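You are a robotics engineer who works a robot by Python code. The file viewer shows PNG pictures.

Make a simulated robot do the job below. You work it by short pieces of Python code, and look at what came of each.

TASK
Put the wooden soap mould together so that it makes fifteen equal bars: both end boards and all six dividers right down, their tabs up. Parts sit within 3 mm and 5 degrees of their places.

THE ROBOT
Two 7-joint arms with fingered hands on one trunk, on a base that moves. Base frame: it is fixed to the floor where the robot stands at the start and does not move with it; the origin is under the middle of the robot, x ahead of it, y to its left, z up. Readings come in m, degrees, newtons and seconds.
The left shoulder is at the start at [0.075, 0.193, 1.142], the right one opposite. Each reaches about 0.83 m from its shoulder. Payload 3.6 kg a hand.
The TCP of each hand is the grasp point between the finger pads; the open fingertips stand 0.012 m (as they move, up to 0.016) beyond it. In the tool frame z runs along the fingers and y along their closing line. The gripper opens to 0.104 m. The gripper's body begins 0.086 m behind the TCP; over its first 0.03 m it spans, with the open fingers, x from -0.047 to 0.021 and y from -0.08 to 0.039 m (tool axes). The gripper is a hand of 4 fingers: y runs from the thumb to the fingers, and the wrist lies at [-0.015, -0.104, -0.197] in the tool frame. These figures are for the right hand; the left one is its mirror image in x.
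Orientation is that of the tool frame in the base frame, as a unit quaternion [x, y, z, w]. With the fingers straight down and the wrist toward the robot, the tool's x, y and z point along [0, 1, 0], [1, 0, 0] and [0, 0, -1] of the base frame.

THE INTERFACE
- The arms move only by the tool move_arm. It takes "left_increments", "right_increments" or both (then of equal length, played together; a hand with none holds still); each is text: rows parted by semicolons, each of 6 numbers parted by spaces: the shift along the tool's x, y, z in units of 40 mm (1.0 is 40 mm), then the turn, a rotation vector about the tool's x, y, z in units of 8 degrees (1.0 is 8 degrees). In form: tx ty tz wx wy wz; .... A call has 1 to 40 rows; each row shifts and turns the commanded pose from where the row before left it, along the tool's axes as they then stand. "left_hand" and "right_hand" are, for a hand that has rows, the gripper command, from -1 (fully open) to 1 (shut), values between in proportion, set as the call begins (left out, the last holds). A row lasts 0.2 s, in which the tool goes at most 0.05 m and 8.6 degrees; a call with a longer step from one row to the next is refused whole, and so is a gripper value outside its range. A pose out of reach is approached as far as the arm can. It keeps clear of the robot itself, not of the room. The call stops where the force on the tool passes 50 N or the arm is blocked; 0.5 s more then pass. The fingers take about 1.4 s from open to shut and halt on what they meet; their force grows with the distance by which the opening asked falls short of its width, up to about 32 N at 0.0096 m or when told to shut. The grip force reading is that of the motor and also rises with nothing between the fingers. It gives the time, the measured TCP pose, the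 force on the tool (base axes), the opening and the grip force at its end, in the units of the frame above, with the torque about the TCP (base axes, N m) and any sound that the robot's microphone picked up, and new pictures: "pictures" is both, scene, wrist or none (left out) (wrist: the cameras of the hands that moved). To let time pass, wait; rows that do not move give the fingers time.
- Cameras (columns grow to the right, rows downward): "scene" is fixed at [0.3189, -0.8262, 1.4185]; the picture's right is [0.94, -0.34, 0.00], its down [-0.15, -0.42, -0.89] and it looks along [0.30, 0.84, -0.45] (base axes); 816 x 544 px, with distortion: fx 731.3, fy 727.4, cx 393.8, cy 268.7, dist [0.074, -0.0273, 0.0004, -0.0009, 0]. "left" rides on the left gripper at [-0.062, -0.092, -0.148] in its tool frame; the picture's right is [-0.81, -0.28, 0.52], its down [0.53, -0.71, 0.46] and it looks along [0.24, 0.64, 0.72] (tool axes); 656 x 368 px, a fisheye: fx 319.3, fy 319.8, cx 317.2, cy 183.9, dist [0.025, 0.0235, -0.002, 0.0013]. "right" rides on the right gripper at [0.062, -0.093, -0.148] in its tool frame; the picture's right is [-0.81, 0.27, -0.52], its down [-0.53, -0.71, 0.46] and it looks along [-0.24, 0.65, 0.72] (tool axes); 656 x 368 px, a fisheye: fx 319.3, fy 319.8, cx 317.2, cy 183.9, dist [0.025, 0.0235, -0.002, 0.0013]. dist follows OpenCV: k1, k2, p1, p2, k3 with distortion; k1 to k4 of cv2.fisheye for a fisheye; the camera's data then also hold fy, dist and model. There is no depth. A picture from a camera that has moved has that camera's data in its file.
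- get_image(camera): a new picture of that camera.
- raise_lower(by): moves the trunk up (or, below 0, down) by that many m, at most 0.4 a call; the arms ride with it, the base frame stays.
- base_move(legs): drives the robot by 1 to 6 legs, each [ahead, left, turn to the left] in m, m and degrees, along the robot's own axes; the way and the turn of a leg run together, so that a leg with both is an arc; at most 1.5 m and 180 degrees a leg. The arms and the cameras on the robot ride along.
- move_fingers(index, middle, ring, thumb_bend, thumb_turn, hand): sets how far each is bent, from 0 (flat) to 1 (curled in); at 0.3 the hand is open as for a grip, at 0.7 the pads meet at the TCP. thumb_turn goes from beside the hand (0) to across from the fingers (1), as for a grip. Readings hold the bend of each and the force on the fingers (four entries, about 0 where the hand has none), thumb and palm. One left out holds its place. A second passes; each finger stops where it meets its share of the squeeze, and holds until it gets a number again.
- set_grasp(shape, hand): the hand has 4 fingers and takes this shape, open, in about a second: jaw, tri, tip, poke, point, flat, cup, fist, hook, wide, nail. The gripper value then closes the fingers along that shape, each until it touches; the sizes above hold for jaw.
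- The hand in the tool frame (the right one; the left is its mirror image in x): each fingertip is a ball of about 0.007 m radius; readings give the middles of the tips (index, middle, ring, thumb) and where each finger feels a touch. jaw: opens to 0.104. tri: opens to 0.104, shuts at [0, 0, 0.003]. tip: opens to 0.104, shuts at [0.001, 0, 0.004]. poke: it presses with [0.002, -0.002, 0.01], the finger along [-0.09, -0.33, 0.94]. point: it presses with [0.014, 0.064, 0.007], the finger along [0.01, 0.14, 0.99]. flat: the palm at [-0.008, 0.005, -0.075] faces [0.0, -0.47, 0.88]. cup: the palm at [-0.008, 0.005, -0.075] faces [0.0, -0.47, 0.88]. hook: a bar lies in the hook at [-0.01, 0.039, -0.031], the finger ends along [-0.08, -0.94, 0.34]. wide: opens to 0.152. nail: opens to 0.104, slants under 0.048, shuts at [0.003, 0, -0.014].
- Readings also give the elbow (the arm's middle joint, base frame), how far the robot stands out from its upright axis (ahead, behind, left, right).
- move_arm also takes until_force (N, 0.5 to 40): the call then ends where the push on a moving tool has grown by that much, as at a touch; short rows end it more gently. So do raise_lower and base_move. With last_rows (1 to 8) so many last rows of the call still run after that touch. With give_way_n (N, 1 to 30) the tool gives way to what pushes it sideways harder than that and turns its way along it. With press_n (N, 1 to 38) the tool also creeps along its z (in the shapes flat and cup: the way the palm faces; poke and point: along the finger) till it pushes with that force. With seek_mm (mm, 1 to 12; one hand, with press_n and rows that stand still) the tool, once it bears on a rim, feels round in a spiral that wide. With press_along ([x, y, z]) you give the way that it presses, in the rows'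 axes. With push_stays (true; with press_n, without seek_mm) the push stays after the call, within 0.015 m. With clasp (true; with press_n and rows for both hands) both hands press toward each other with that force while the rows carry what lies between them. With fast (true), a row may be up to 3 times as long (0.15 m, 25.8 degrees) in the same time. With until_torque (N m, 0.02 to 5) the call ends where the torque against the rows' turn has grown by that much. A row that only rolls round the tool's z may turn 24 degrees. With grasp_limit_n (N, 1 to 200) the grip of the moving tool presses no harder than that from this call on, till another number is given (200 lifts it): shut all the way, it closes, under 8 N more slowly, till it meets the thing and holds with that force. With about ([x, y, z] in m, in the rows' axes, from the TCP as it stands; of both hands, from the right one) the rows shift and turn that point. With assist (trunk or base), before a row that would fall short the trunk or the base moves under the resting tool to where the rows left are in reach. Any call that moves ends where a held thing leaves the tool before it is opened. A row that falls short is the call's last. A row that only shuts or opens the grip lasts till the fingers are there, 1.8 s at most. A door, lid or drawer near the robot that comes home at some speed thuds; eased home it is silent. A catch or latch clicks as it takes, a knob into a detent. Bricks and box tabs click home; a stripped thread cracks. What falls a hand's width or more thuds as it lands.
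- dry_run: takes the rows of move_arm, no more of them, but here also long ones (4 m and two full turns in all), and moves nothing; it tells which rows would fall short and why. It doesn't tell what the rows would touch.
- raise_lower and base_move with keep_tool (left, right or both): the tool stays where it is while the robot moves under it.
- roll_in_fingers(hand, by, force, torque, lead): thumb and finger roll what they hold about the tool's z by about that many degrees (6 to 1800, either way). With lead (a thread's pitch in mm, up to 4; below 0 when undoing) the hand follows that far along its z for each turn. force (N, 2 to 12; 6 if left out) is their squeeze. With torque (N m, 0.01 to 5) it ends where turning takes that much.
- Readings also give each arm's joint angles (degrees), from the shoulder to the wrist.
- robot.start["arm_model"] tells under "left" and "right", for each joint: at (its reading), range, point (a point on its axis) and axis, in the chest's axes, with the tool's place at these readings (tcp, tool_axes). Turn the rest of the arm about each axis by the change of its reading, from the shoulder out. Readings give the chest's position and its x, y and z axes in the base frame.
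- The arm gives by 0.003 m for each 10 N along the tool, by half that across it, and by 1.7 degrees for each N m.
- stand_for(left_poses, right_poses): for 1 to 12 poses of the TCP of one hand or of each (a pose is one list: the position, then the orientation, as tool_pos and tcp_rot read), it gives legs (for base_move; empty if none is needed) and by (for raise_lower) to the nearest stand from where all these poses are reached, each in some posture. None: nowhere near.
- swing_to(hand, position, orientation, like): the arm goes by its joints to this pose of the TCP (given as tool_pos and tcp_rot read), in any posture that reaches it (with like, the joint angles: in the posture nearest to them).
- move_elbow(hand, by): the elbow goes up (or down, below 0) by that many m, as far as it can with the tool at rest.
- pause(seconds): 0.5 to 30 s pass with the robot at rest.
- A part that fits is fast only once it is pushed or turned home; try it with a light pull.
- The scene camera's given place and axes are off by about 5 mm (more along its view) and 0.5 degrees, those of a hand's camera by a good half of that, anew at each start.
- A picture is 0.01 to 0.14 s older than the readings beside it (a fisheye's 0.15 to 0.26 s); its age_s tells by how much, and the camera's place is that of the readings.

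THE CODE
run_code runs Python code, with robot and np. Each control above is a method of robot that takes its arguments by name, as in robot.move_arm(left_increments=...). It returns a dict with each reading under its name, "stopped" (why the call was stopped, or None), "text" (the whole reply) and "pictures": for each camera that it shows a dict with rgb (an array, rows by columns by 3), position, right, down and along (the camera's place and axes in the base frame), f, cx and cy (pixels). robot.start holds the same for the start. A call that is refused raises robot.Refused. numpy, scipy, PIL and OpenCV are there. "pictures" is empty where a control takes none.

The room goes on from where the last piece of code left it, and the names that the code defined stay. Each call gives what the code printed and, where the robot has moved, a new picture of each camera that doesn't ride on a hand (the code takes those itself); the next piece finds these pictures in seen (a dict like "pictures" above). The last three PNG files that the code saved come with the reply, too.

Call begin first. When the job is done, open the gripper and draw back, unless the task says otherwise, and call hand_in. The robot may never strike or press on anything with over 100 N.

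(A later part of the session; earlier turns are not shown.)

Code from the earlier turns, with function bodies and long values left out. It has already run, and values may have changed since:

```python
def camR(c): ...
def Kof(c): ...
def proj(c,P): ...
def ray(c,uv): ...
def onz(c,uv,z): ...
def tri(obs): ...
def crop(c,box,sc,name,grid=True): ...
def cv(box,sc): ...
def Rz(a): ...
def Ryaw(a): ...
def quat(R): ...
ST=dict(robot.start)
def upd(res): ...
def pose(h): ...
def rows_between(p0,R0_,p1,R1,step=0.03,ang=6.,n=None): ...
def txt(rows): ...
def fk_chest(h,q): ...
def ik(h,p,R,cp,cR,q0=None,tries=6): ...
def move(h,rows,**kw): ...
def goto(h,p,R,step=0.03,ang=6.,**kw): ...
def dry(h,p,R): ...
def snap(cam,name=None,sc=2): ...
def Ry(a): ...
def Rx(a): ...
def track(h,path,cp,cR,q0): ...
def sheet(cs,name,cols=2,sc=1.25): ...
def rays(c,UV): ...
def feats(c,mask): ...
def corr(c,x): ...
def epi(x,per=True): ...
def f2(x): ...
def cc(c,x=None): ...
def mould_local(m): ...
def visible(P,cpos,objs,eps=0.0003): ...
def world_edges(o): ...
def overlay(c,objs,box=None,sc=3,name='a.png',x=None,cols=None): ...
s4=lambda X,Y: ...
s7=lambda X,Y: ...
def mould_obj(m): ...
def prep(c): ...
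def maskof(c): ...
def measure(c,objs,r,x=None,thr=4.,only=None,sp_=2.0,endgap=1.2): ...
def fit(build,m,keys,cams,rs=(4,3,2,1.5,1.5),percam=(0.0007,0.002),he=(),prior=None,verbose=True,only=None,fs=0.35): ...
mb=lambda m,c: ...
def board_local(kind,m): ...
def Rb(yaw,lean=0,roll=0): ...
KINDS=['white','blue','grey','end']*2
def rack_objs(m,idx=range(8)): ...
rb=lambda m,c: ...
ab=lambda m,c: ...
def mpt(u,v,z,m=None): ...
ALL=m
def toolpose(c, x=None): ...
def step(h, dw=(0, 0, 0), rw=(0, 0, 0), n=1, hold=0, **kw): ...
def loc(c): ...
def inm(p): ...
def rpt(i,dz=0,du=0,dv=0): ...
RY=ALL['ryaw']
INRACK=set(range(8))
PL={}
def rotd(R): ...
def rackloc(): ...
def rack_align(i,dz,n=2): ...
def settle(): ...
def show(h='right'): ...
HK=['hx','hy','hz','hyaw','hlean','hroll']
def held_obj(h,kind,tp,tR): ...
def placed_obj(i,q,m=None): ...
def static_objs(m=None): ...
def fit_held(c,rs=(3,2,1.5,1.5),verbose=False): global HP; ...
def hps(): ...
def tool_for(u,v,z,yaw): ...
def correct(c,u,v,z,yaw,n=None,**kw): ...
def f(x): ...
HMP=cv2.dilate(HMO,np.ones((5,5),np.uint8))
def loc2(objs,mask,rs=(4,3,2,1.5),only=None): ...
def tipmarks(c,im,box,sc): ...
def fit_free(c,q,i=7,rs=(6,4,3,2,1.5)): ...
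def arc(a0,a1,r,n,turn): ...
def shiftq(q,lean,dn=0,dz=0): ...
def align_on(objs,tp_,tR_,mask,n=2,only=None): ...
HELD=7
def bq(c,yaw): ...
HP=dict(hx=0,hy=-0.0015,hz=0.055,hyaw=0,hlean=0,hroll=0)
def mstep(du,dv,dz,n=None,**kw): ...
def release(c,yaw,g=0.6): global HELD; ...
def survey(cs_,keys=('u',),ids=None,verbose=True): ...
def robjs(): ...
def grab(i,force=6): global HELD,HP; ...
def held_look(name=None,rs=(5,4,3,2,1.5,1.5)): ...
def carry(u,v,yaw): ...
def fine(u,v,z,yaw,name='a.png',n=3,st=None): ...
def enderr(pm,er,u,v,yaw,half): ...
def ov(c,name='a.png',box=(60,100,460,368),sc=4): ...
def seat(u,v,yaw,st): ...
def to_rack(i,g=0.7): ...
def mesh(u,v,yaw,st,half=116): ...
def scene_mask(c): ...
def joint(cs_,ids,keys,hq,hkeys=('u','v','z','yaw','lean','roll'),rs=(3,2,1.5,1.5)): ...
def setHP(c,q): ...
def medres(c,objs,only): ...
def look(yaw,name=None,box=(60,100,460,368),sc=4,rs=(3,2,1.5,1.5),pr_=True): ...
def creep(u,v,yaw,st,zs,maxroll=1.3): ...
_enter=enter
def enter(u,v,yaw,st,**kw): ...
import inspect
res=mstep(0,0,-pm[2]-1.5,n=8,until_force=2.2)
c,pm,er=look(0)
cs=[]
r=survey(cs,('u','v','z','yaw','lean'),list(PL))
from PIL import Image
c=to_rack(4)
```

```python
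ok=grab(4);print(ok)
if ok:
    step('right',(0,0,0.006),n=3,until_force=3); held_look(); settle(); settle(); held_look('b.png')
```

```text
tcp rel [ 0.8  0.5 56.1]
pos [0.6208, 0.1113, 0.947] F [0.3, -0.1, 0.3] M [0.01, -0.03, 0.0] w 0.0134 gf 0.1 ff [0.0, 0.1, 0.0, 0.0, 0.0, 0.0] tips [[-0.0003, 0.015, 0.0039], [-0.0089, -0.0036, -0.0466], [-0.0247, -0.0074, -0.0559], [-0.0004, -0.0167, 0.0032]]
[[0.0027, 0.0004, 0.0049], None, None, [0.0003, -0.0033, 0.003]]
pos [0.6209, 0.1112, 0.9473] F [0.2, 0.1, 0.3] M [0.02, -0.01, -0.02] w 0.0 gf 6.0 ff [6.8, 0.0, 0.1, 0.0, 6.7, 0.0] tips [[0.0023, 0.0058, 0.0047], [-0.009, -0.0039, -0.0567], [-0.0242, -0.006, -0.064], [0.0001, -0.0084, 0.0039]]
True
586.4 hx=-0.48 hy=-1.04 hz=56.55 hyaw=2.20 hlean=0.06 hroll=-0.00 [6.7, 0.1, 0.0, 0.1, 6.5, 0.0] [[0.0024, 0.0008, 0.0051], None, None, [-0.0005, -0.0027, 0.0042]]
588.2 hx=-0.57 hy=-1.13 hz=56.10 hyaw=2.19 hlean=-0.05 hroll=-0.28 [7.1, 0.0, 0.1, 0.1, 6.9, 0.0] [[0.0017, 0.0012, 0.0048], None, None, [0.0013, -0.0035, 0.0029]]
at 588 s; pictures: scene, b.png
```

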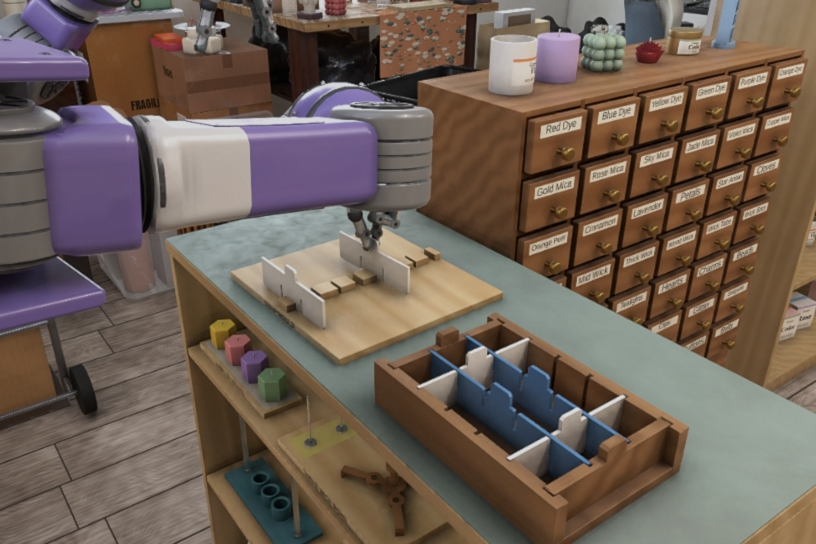

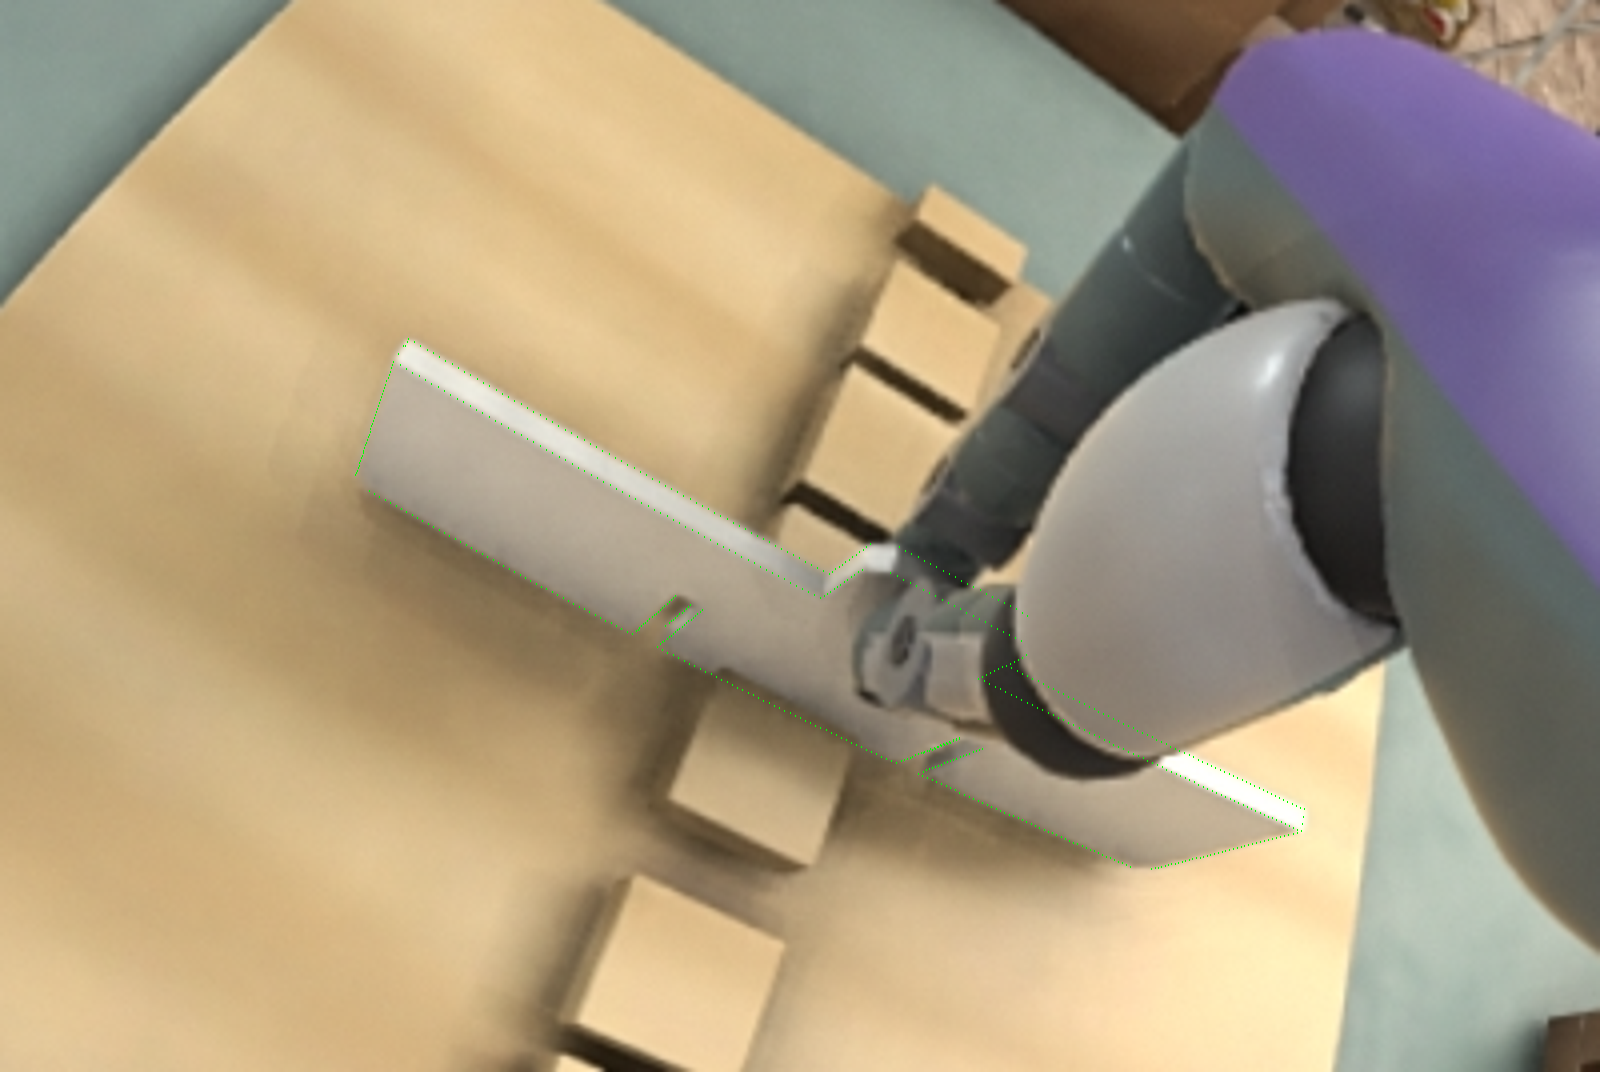

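```python
step('right',(0,0,0.014),n=5,until_force=3)
U=-0.0004;V=0.0232
st=carry(U,V,90)
if st is not None:
    c,pm,er=look(90,'a.png')
```

```text
592.3 hx=-0.39 hy=-5.11 hz=55.69 hyaw=4.04 hlean=-4.26 hroll=0.17 [7.1, 0.0, 0.0, 0.0, 7.0, 0.0] [[0.0019, 0.0017, 0.0034], None, None, [0.0004, -0.0033, 0.0036]]
[100.6, 73.7, -82.1, 88.4, 125.6, -71.5, -69.4]
uvz [ 1.   22.57 80.22] lean,roll,yaw [-0.95  0.63  0.39] | hx=-0.37 hy=-5.67 hz=55.77 hyaw=4.26 hlean=-5.06 hroll=0.33 | F [-0.4 -0.  -0.3] score 280
uvz [ 0.03 25.11 54.52] lean,roll,yaw [ 3.05 -0.56 -0.94] | hx=-0.80 hy=-4.78 hz=55.97 hyaw=3.40 hlean=-1.87 hroll=-0.28 | F [-0.1 -0.3 -0.2] score 272
uvz [ 0.1  24.97 54.7 ] lean,roll,yaw [ 3.04 -0.5  -0.93] | hx=-0.77 hy=-4.79 hz=55.95 hyaw=3.41 hlean=-1.87 hroll=-0.23 | F [ 0.3  0.4 -0.2] score 279
at 601 s; pictures: scene, a.png
```

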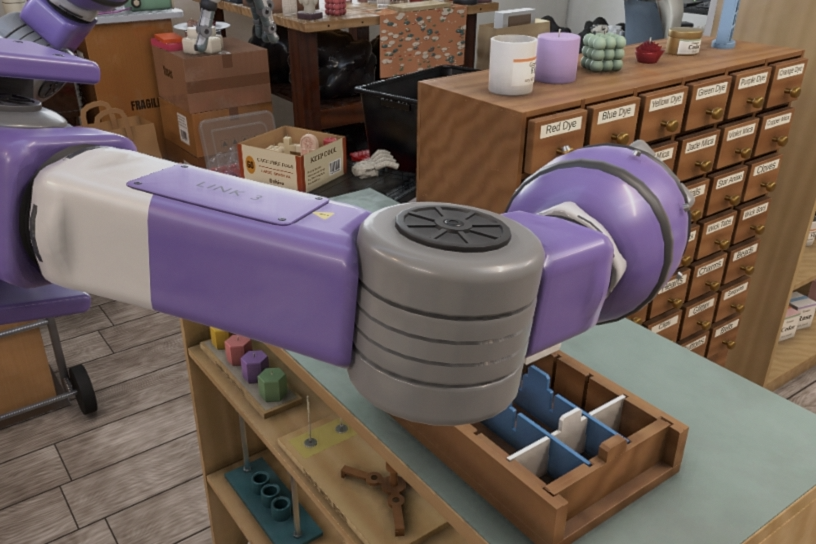

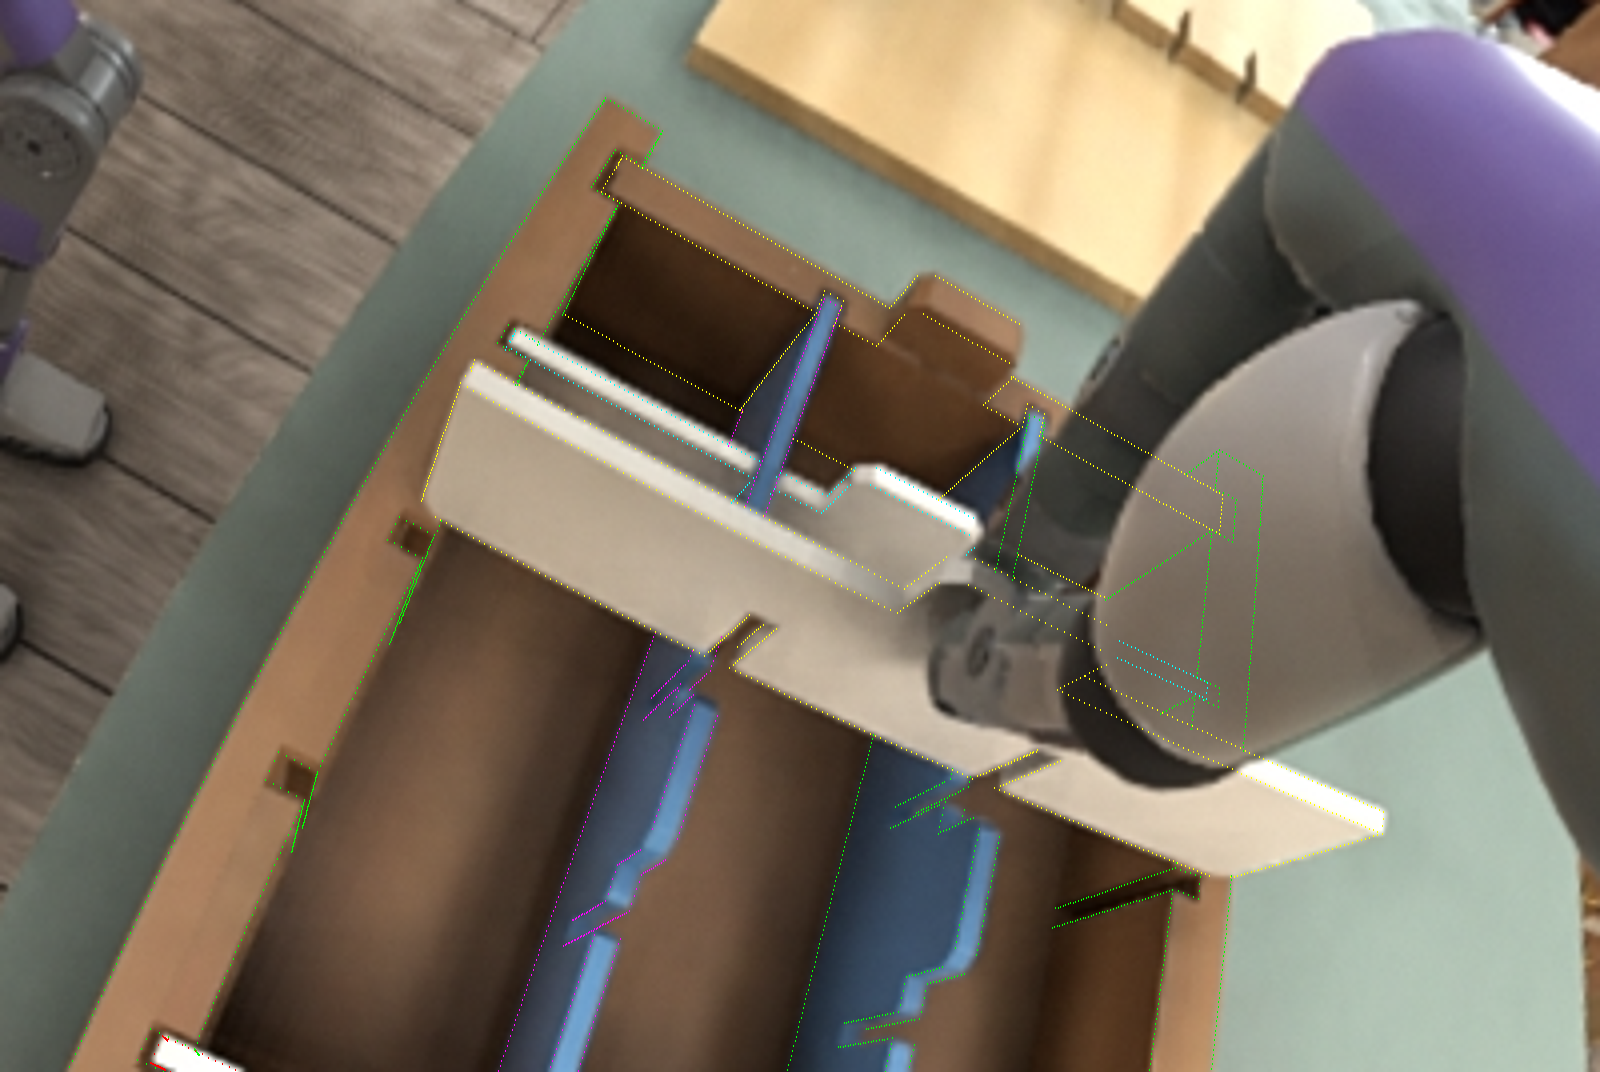

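```python
so=static_objs();tp,tR=toolpose(c)
outs=[]
for hl in (-7,-5,-3.5,-2,0):
    h0=dict(HP);h0['hlean']=hl;h0['hy']=-0.0008+np.radians(hl)*0.056;h0['hyaw']=4.2
    hp,_,_=fit(lambda m,c_:[held_obj(m,KINDS[HELD],tp,tR)]+so,h0,HK,[c],rs=(3,2,1.5,1.5),percam=None,verbose=False,only=[0],prior=dict(hx=2,hy=2,hz=2,hyaw=2,hlean=3,hroll=2))
    s_=medres(c,[held_obj(hp,KINDS[HELD],tp,tR)]+so,[0]);outs.append(hp)
    print(hl,{k:round(v*(1000 if k in('hx','hy','hz') else 1),2) for k,v in hp.items()},s_)
overlay(c,[held_obj(HP,KINDS[HELD],tp,tR)],(150,170,420,330),6,'a.png')
show();print(ST.get('right_touch'))
```

```text
-7 {'hx': np.float64(-0.77), 'hy': np.float64(-4.8), 'hz': np.float64(55.93), 'hyaw': np.float64(3.42), 'hlean': np.float64(-1.88), 'hroll': np.float64(-0.22)} 279.1927417055804
-5 {'hx': np.float64(-0.77), 'hy': np.float64(-4.79), 'hz': np.float64(55.95), 'hyaw': np.float64(3.42), 'hlean': np.float64(-1.88), 'hroll': np.float64(-0.23)} 279.2265488876867
-3.5 {'hx': np.float64(-0.77), 'hy': np.float64(-4.79), 'hz': np.float64(55.96), 'hyaw': np.float64(3.42), 'hlean': np.float64(-1.88), 'hroll': np.float64(-0.23)} 279.2368387087562
-2 {'hx': np.float64(-0.77), 'hy': np.float64(-4.78), 'hz': np.float64(55.96), 'hyaw': np.float64(3.41), 'hlean': np.float64(-1.88), 'hroll': np.float64(-0.23)} 278.36435477830673
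0 {'hx': np.float64(-0.77), 'hy': np.float64(-3.4), 'hz': np.float64(54.52), 'hyaw': np.float64(5.33), 'hlean': np.float64(-1.57), 'hroll': np.float64(0.03)} 82.60402136650714
pos [0.6515, -0.2534, 1.0047] F [-0.2, -0.8, 0.1] M [-0.01, 0.0, -0.01] w 0.0 gf 6.1 ff [8.4, 0.1, 0.1, 0.0, 8.3, 0.0] tips [[0.0017, 0.0039, 0.0041], [-0.0096, -0.003, -0.0589], [-0.0249, -0.0039, -0.0658], [-0.0003, -0.0098, 0.0031]]
[[0.0011, -0.0013, 0.0043], None, None, [0.0007, -0.005, 0.0037]]
at 601 s; pictures: a.png
```

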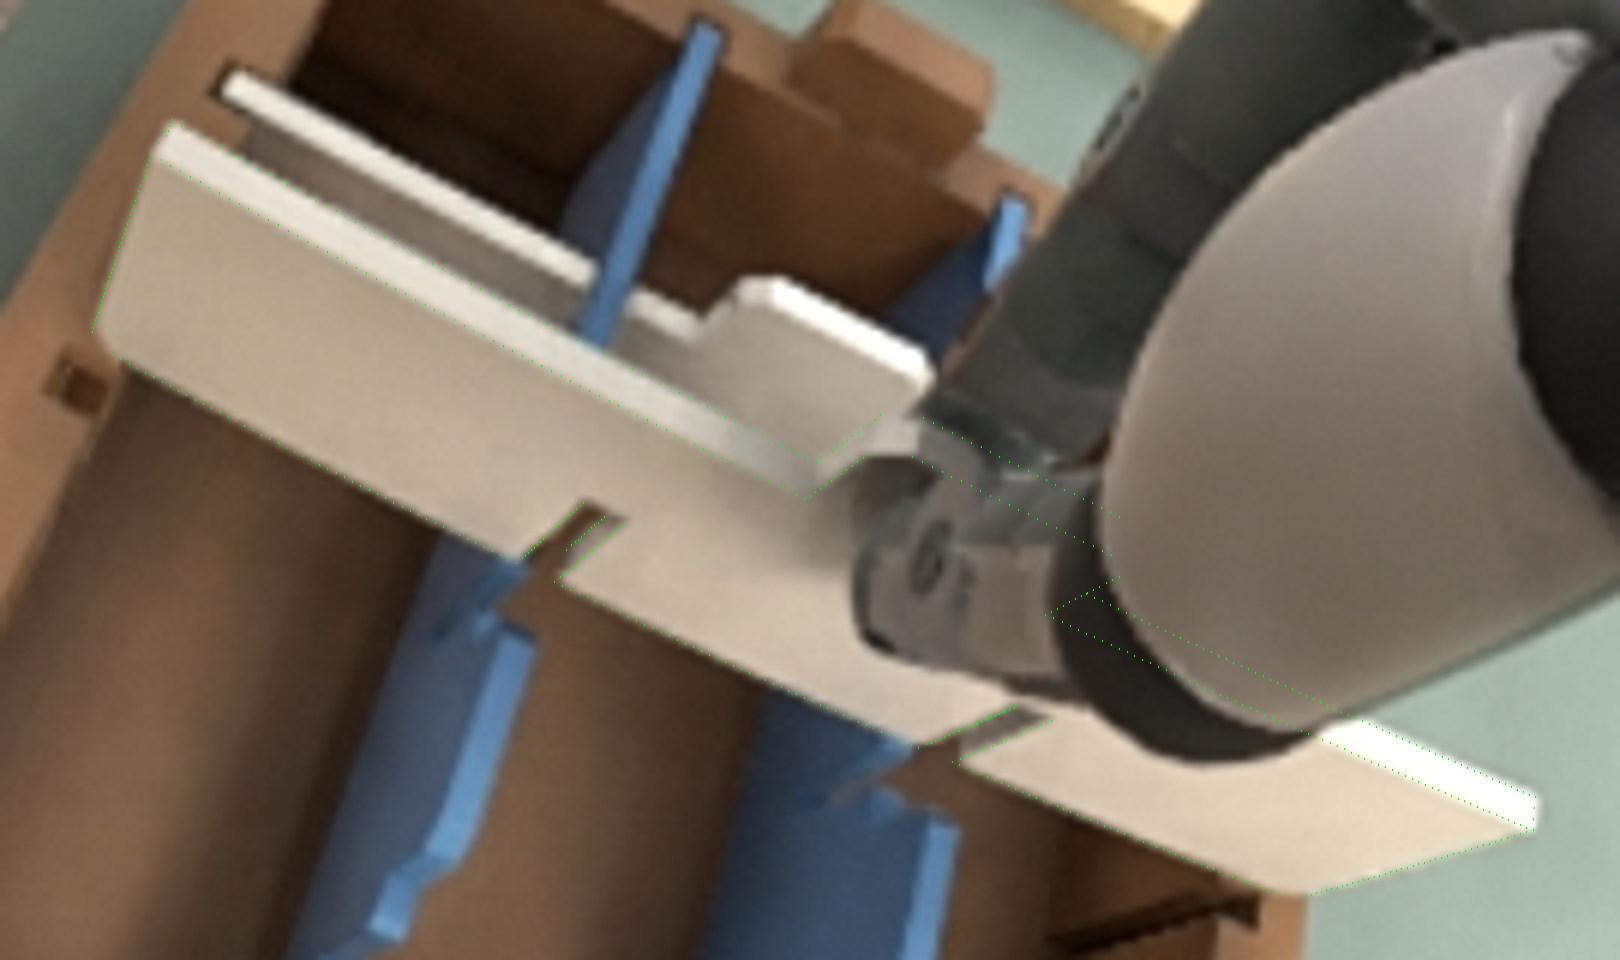

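```python
c,pm,er=enter(U,V,90,(c,pm,er),zi=0.039,half=82,tol=0.7,tola=0.6,tries=9)
overlay(c,static_objs()+[held_obj(HP,KINDS[HELD],*toolpose(c))],(60,100,460,368),4,'a.png')
```

```text
uvz [-0.57 24.15 48.15] lean,roll,yaw [ 0.46 -0.    0.15] | hx=-0.76 hy=-4.65 hz=56.04 hyaw=3.34 hlean=-1.89 hroll=-0.26 | F [-0.1  0.1 -0.3] score 288
uvz [-0.39 22.82 47.39] lean,roll,yaw [-0.48 -0.14  0.03] | hx=-0.79 hy=-4.61 hz=56.06 hyaw=3.23 hlean=-2.05 hroll=-0.32 | F [-0.2  0.2 -0. ] score 280
uvz [-0.94 22.65 39.16] lean,roll,yaw [-0.26  0.06 -0.19] | hx=-0.77 hy=-4.81 hz=56.03 hyaw=3.01 hlean=-2.57 hroll=-0.21 | F [-0.2  0.1 -0.5] score 274
at 606 s; pictures: scene, a.png
```

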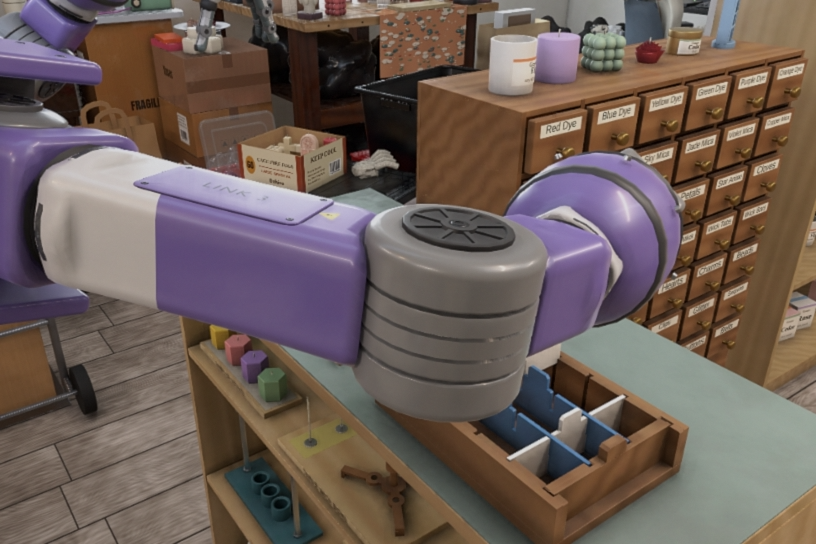

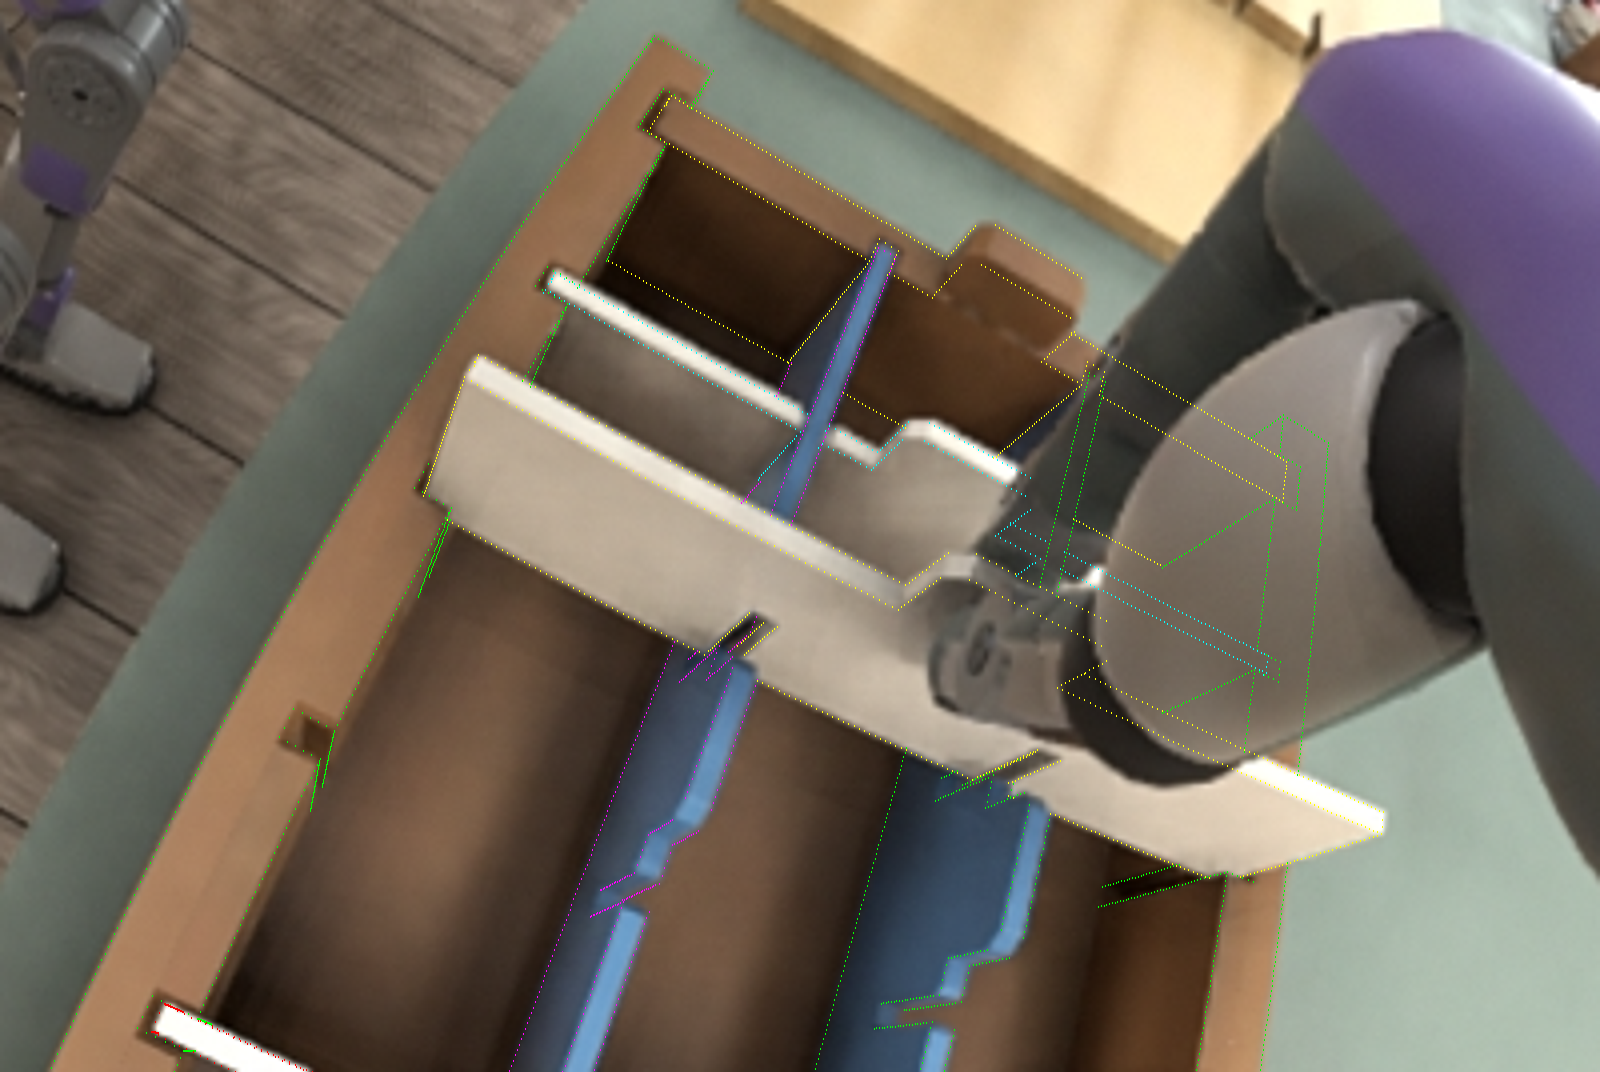

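```python
c,pm,er=creep(U,V,90,(c,pm,er),(34,29,24.5,20,15,9,3))
overlay(c,static_objs()+[held_obj(HP,KINDS[HELD],*toolpose(c))],(60,100,460,368),4,'a.png')
```

```text
uvz [-0.77 22.5  33.74] lean,roll,yaw [-0.55 -0.1  -0.1 ] | hx=-0.87 hy=-4.83 hz=55.98 hyaw=3.07 hlean=-2.80 hroll=-0.30 | F [ 0.  -0.  -0.3] score 258
uvz [-0.42 22.62 29.39] lean,roll,yaw [-0.12  0.61 -0.02] | hx=-0.57 hy=-4.34 hz=55.94 hyaw=3.19 hlean=-2.37 hroll=0.33 | F [ 0.3  0.3 -0.2] score 262
uvz [-0.26 22.51 24.49] lean,roll,yaw [-0.33  0.38 -0.1 ] | hx=-0.62 hy=-4.51 hz=55.97 hyaw=3.10 hlean=-2.62 hroll=0.11 | F [ 0.3 -0.  -0.1] score 245
uvz [-0.25 22.54 19.76] lean,roll,yaw [-0.31  0.62 -0.07] | hx=-0.49 hy=-4.47 hz=55.99 hyaw=3.12 hlean=-2.65 hroll=0.29 | F [-0.4  0.2 -0.4] score 243
uvz [-0.56 22.72 14.6 ] lean,roll,yaw [-0.54  0.32  0.  ] | hx=-0.74 hy=-4.65 hz=55.96 hyaw=3.19 hlean=-2.84 hroll=-0.03 | F [ 0.2 -0.2 -0.4] score 220
uvz [-0.89 22.5   9.19] lean,roll,yaw [-0.19  0.42 -0.12] | hx=-0.60 hy=-4.34 hz=55.94 hyaw=3.09 hlean=-2.50 hroll=0.08 | F [ 0.1 -0.2  0.1] score 215
uvz [-1.16 22.6   3.59] lean,roll,yaw [-0.36  0.52  0.05] | hx=-0.48 hy=-4.47 hz=55.97 hyaw=3.23 hlean=-2.69 hroll=0.23 | F [-0.  -0.  -0.3] score 216
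at 617 s; pictures: scene, a.png
```

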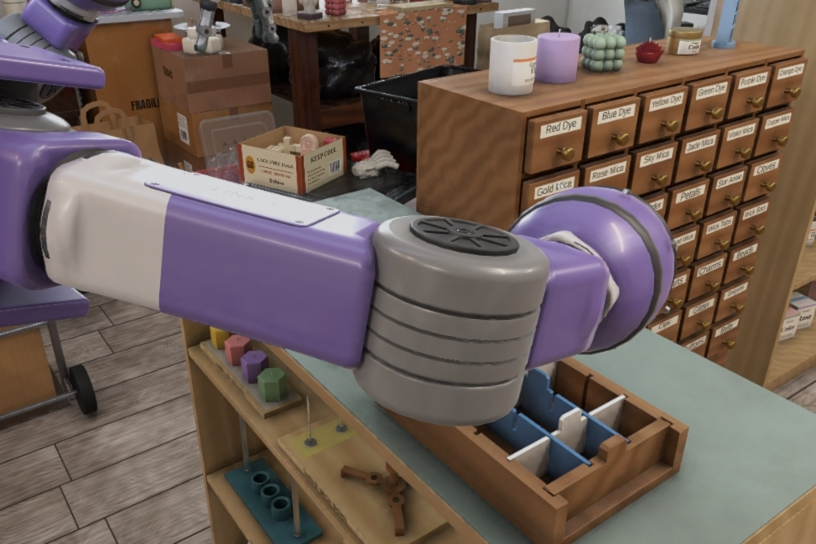

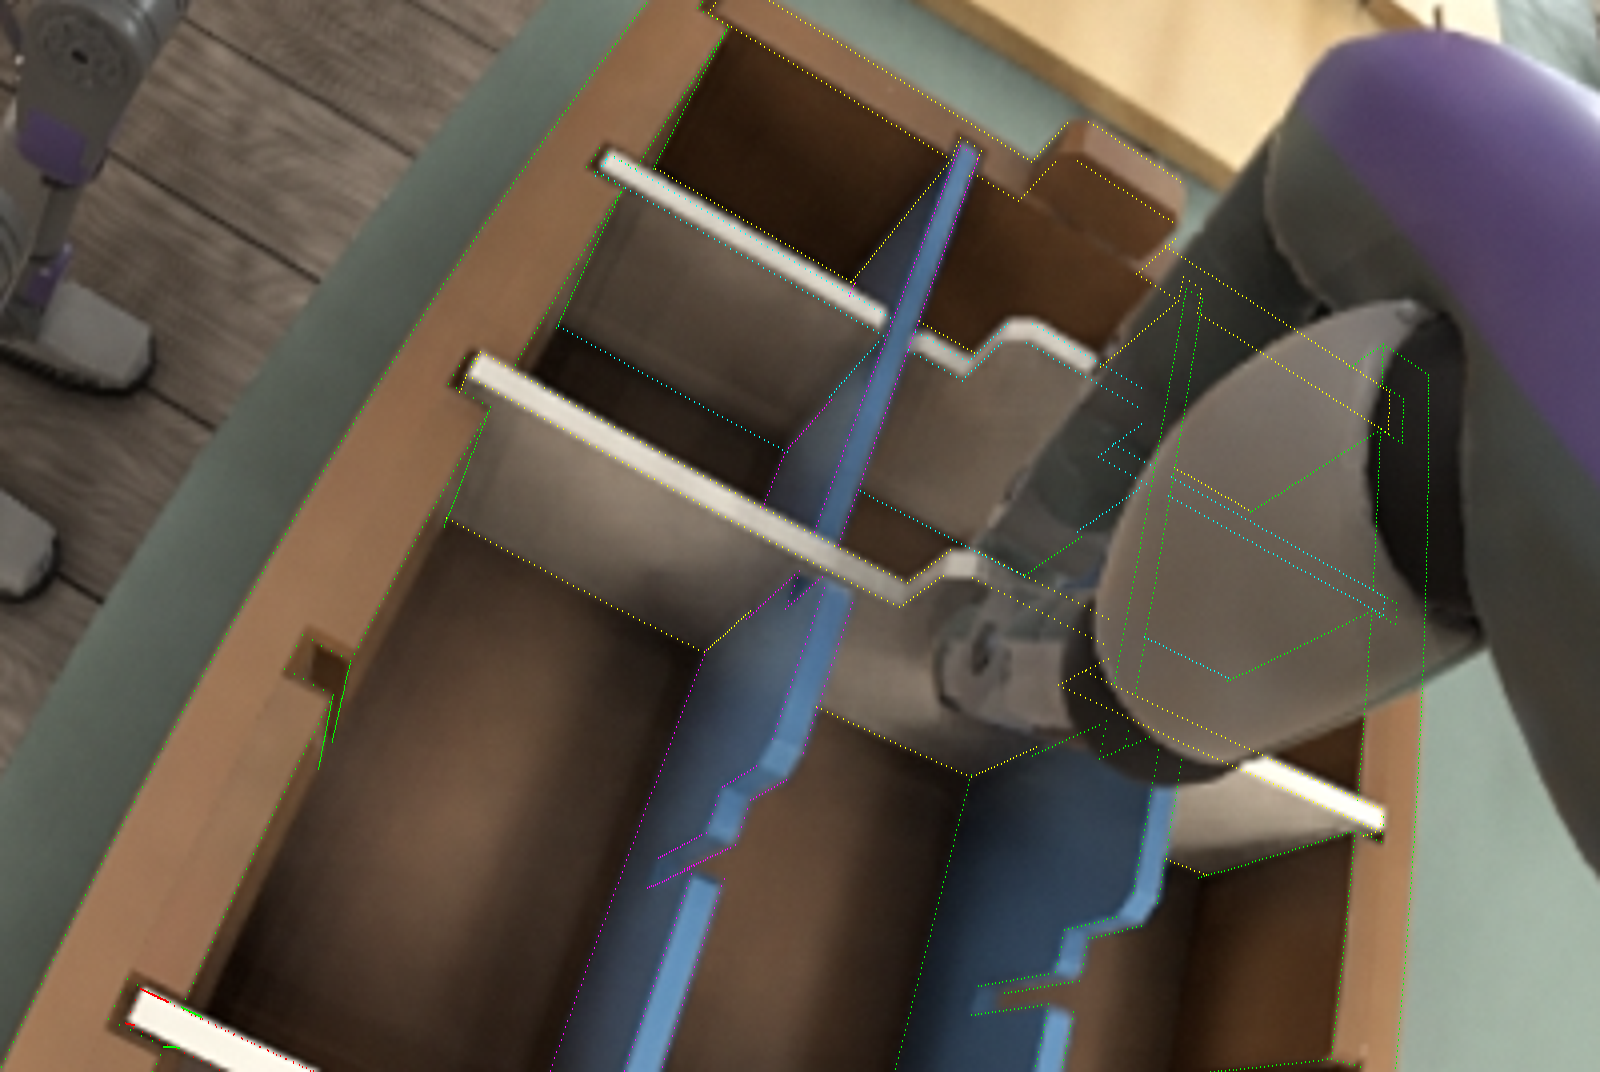

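```python
res=mstep(0.3,0,-pm[2]-1.5,n=8,until_force=2.2)
c,pm,er=look(90)
if pm[2]<1.6:
    release(c,90,0.7)
    c=to_rack(0)
    Image.fromarray(c['rgb']).resize((1312,736),Image.LANCZOS).save('a.png')
    print(ST['right_joint angles'])
```

```text
STOPPED: stopped in row 8 (right hand): the force on the tool changed by as much as was asked; the commanded pose now lies on the row's line, as far along as the tool got
uvz [-0.48 22.54  0.99] lean,roll,yaw [-0.27  0.01 -0.04] | hx=-0.82 hy=-4.37 hz=55.60 hyaw=3.16 hlean=-2.57 hroll=-0.26 | F [-0.2  0.1  0.6] score 206
err [-0.2  0.1 -3.1] [ 0.09  0.19 -0.06]
err [-0.   0.   0.7] [-0.06 -0.24 -0.11]
err [-0.  -0.1 -0.4] [ 0.1   0.26 -0.12]
[99.2, 15.5, -93.4, 112.7, 41.2, -98.0, 103.1]
at 632 s; pictures: scene, a.png
```

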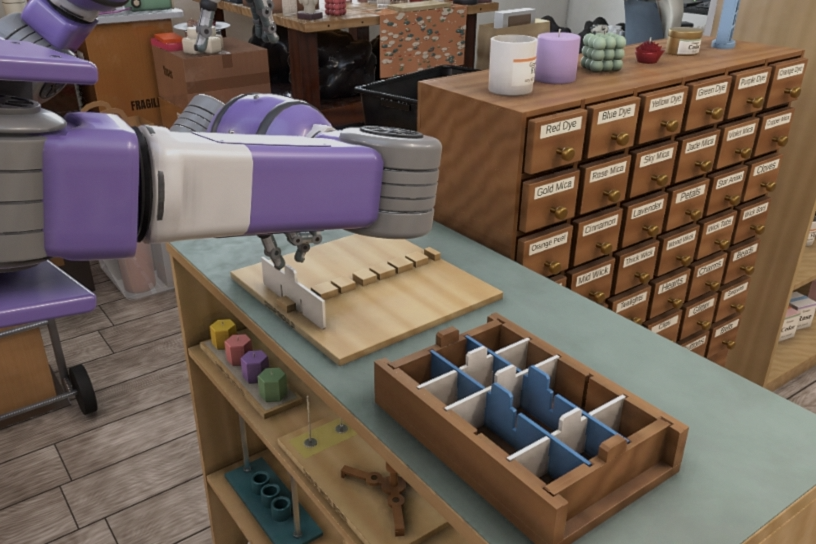

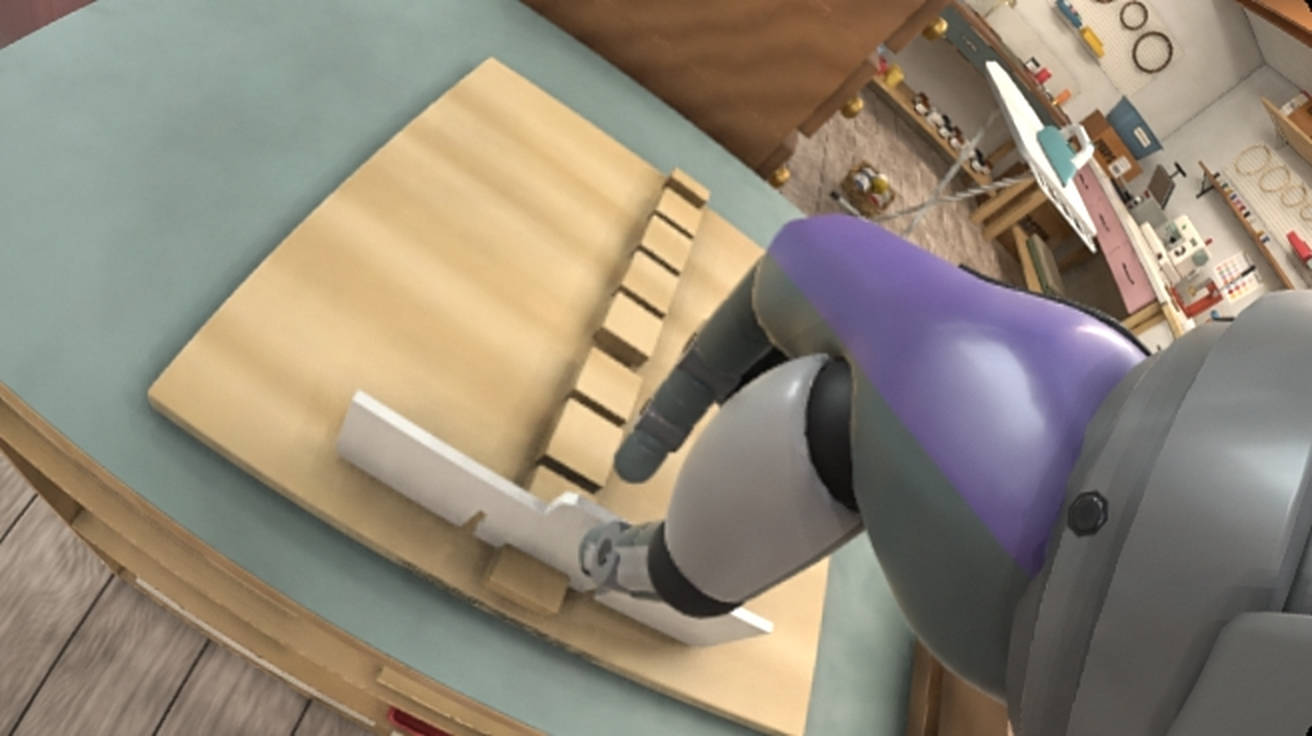

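```python
ok=grab(0);print(ok)
if ok:
    step('right',(0,0,0.006),n=3,until_force=3); held_look(); settle(); settle(); held_look('b.png')
print(ST['right_joint angles'])
```

```text
tcp rel [ 1.   0.3 56.5]
pos [0.4872, 0.0679, 0.9481] F [0.0, 0.5, -0.3] M [0.04, 0.0, 0.01] w 0.0155 gf 0.0 ff [0.0, 0.0, 0.0, 0.0, 0.0, 0.0] tips [[0.0004, 0.0152, 0.0042], [-0.0074, -0.0044, -0.0465], [-0.0245, -0.0075, -0.0562], [-0.0003, -0.015, 0.0032]]
[[0.0012, 0.0033, 0.0038], None, None, [0.0005, -0.0007, 0.0033]]
pos [0.4873, 0.0678, 0.948] F [0.1, -0.3, 0.8] M [0.01, 0.01, -0.01] w 0.0004 gf 5.9 ff [5.8, 0.1, 0.0, 0.1, 5.8, 0.0] tips [[0.0013, 0.0077, 0.0041], [-0.0079, -0.0028, -0.0557], [-0.025, -0.0042, -0.0643], [-0.0004, -0.0064, 0.0033]]
True
637.6 hx=0.82 hy=-1.63 hz=55.81 hyaw=1.60 hlean=-2.21 hroll=0.71 [6.1, 0.1, 0.0, 0.2, 6.1, 0.1] [[0.0017, 0.0023, 0.004], None, None, [0.0002, -0.0008, 0.0025]]
639.4 hx=0.77 hy=-1.55 hz=55.82 hyaw=1.61 hlean=-2.13 hroll=0.68 [6.0, 0.0, 0.0, 0.1, 5.9, 0.0] [[0.0015, 0.0036, 0.0035], None, None, [0.0011, -0.0009, 0.0031]]
[97.7, 15.4, -94.4, 112.0, 39.3, -97.1, 103.3]
at 639 s; pictures: scene, b.png
```

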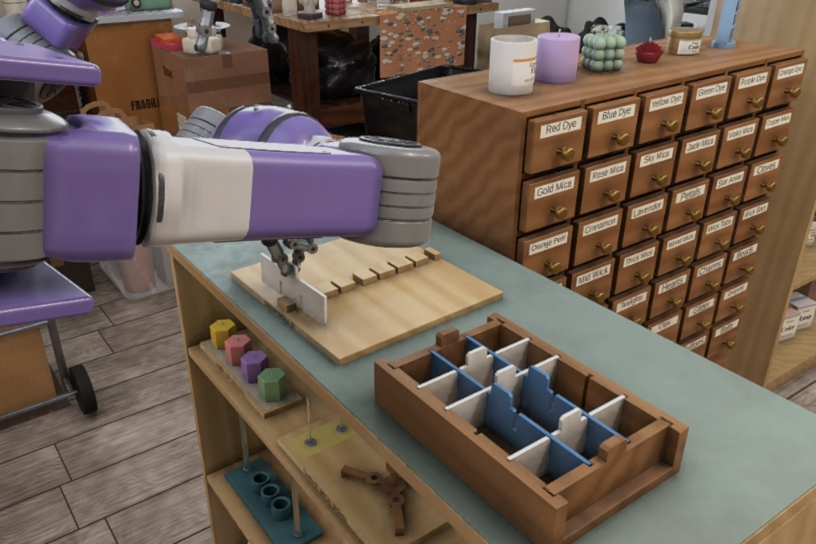

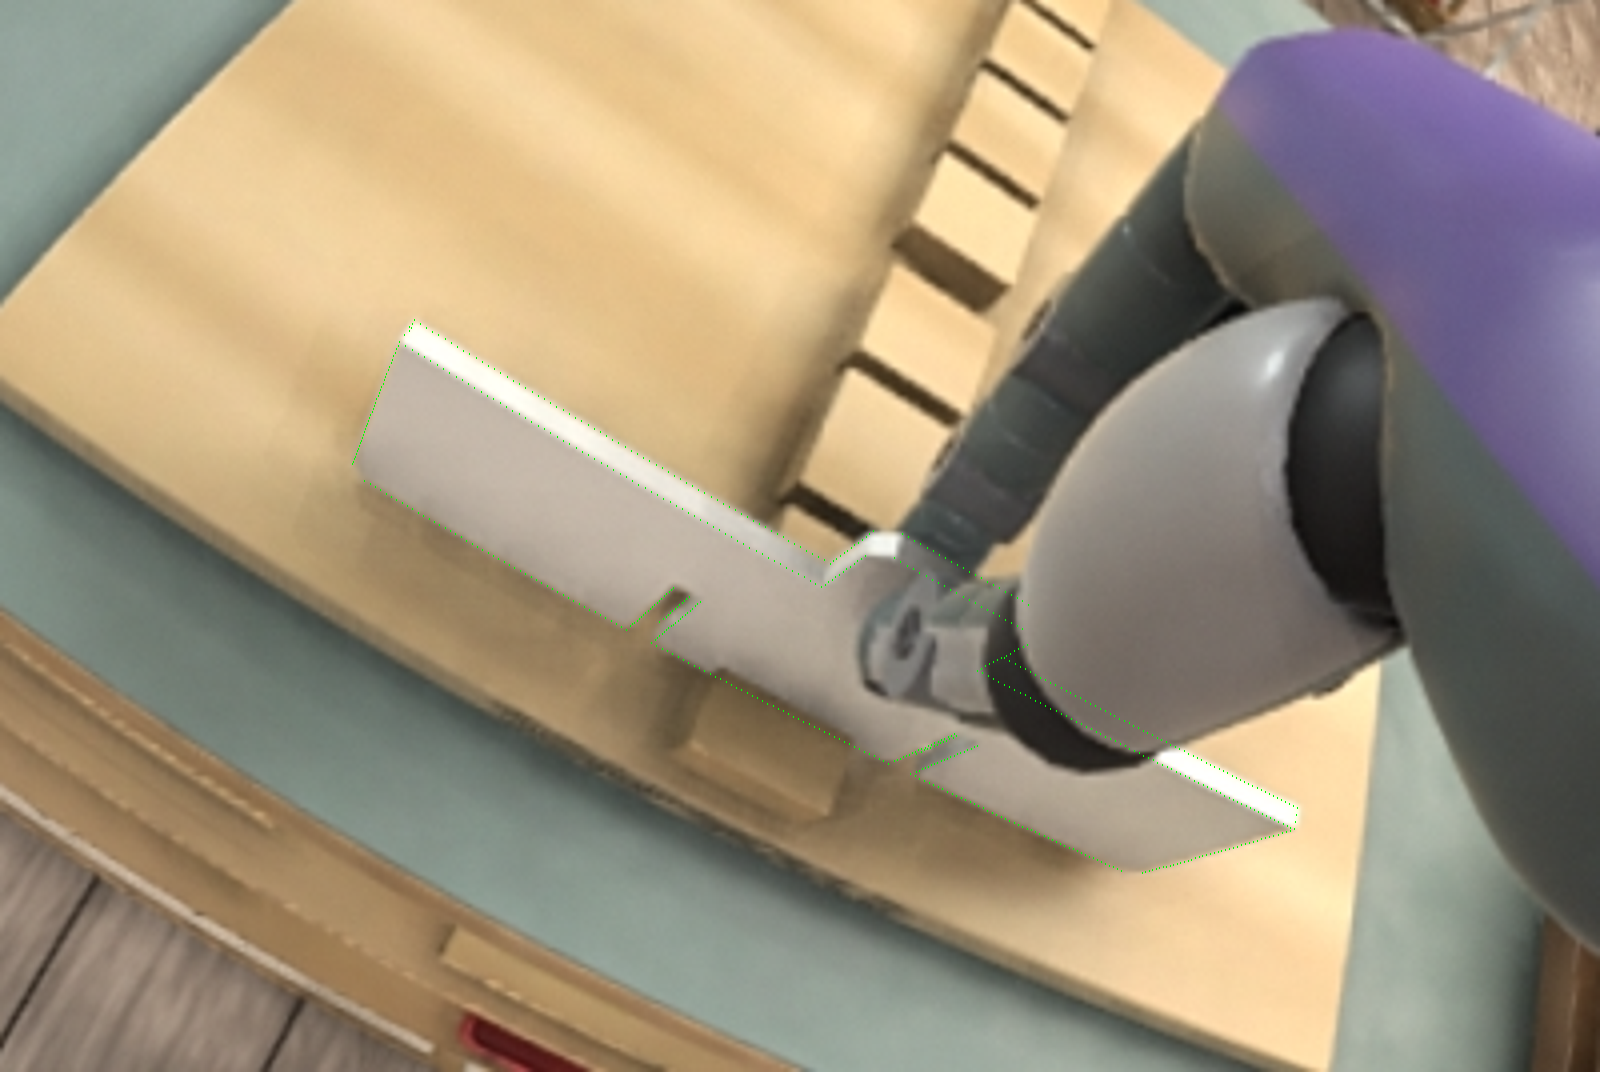

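```python
step('right',(0,0,0.014),n=5,until_force=3)
U=-0.0005;V=-0.0229
st=carry(U,V,90)
if st is not None:
    c,pm,er=look(90,'a.png')
```

```text
643.3 hx=0.59 hy=-2.36 hz=56.03 hyaw=1.68 hlean=-3.31 hroll=0.49 [6.0, 0.0, 0.0, 0.0, 6.0, 0.1] [[0.0003, 0.0032, 0.0026], None, None, [0.0012, -0.0008, 0.0037]]
[98.1, 76.5, -79.0, 83.5, 126.4, -76.9, -77.3]
uvz [ -2.65 -23.47  78.22] lean,roll,yaw [0.67 0.08 0.25] | hx=0.72 hy=-2.75 hz=55.69 hyaw=2.59 hlean=-2.61 hroll=0.83 | F [-0.1 -0.3 -0.4] score 270
uvz [ -0.83 -22.75  54.66] lean,roll,yaw [0.36 0.41 0.19] | hx=0.69 hy=-2.70 hz=55.78 hyaw=2.59 hlean=-2.60 hroll=0.79 | F [-0.2 -0.1 -0.1] score 285
uvz [ -0.82 -22.79  54.76] lean,roll,yaw [0.4  0.43 0.19] | hx=0.70 hy=-2.71 hz=55.77 hyaw=2.59 hlean=-2.57 hroll=0.83 | F [ 0.1  0.4 -0.2] score 282
at 653 s; pictures: scene, a.png
```

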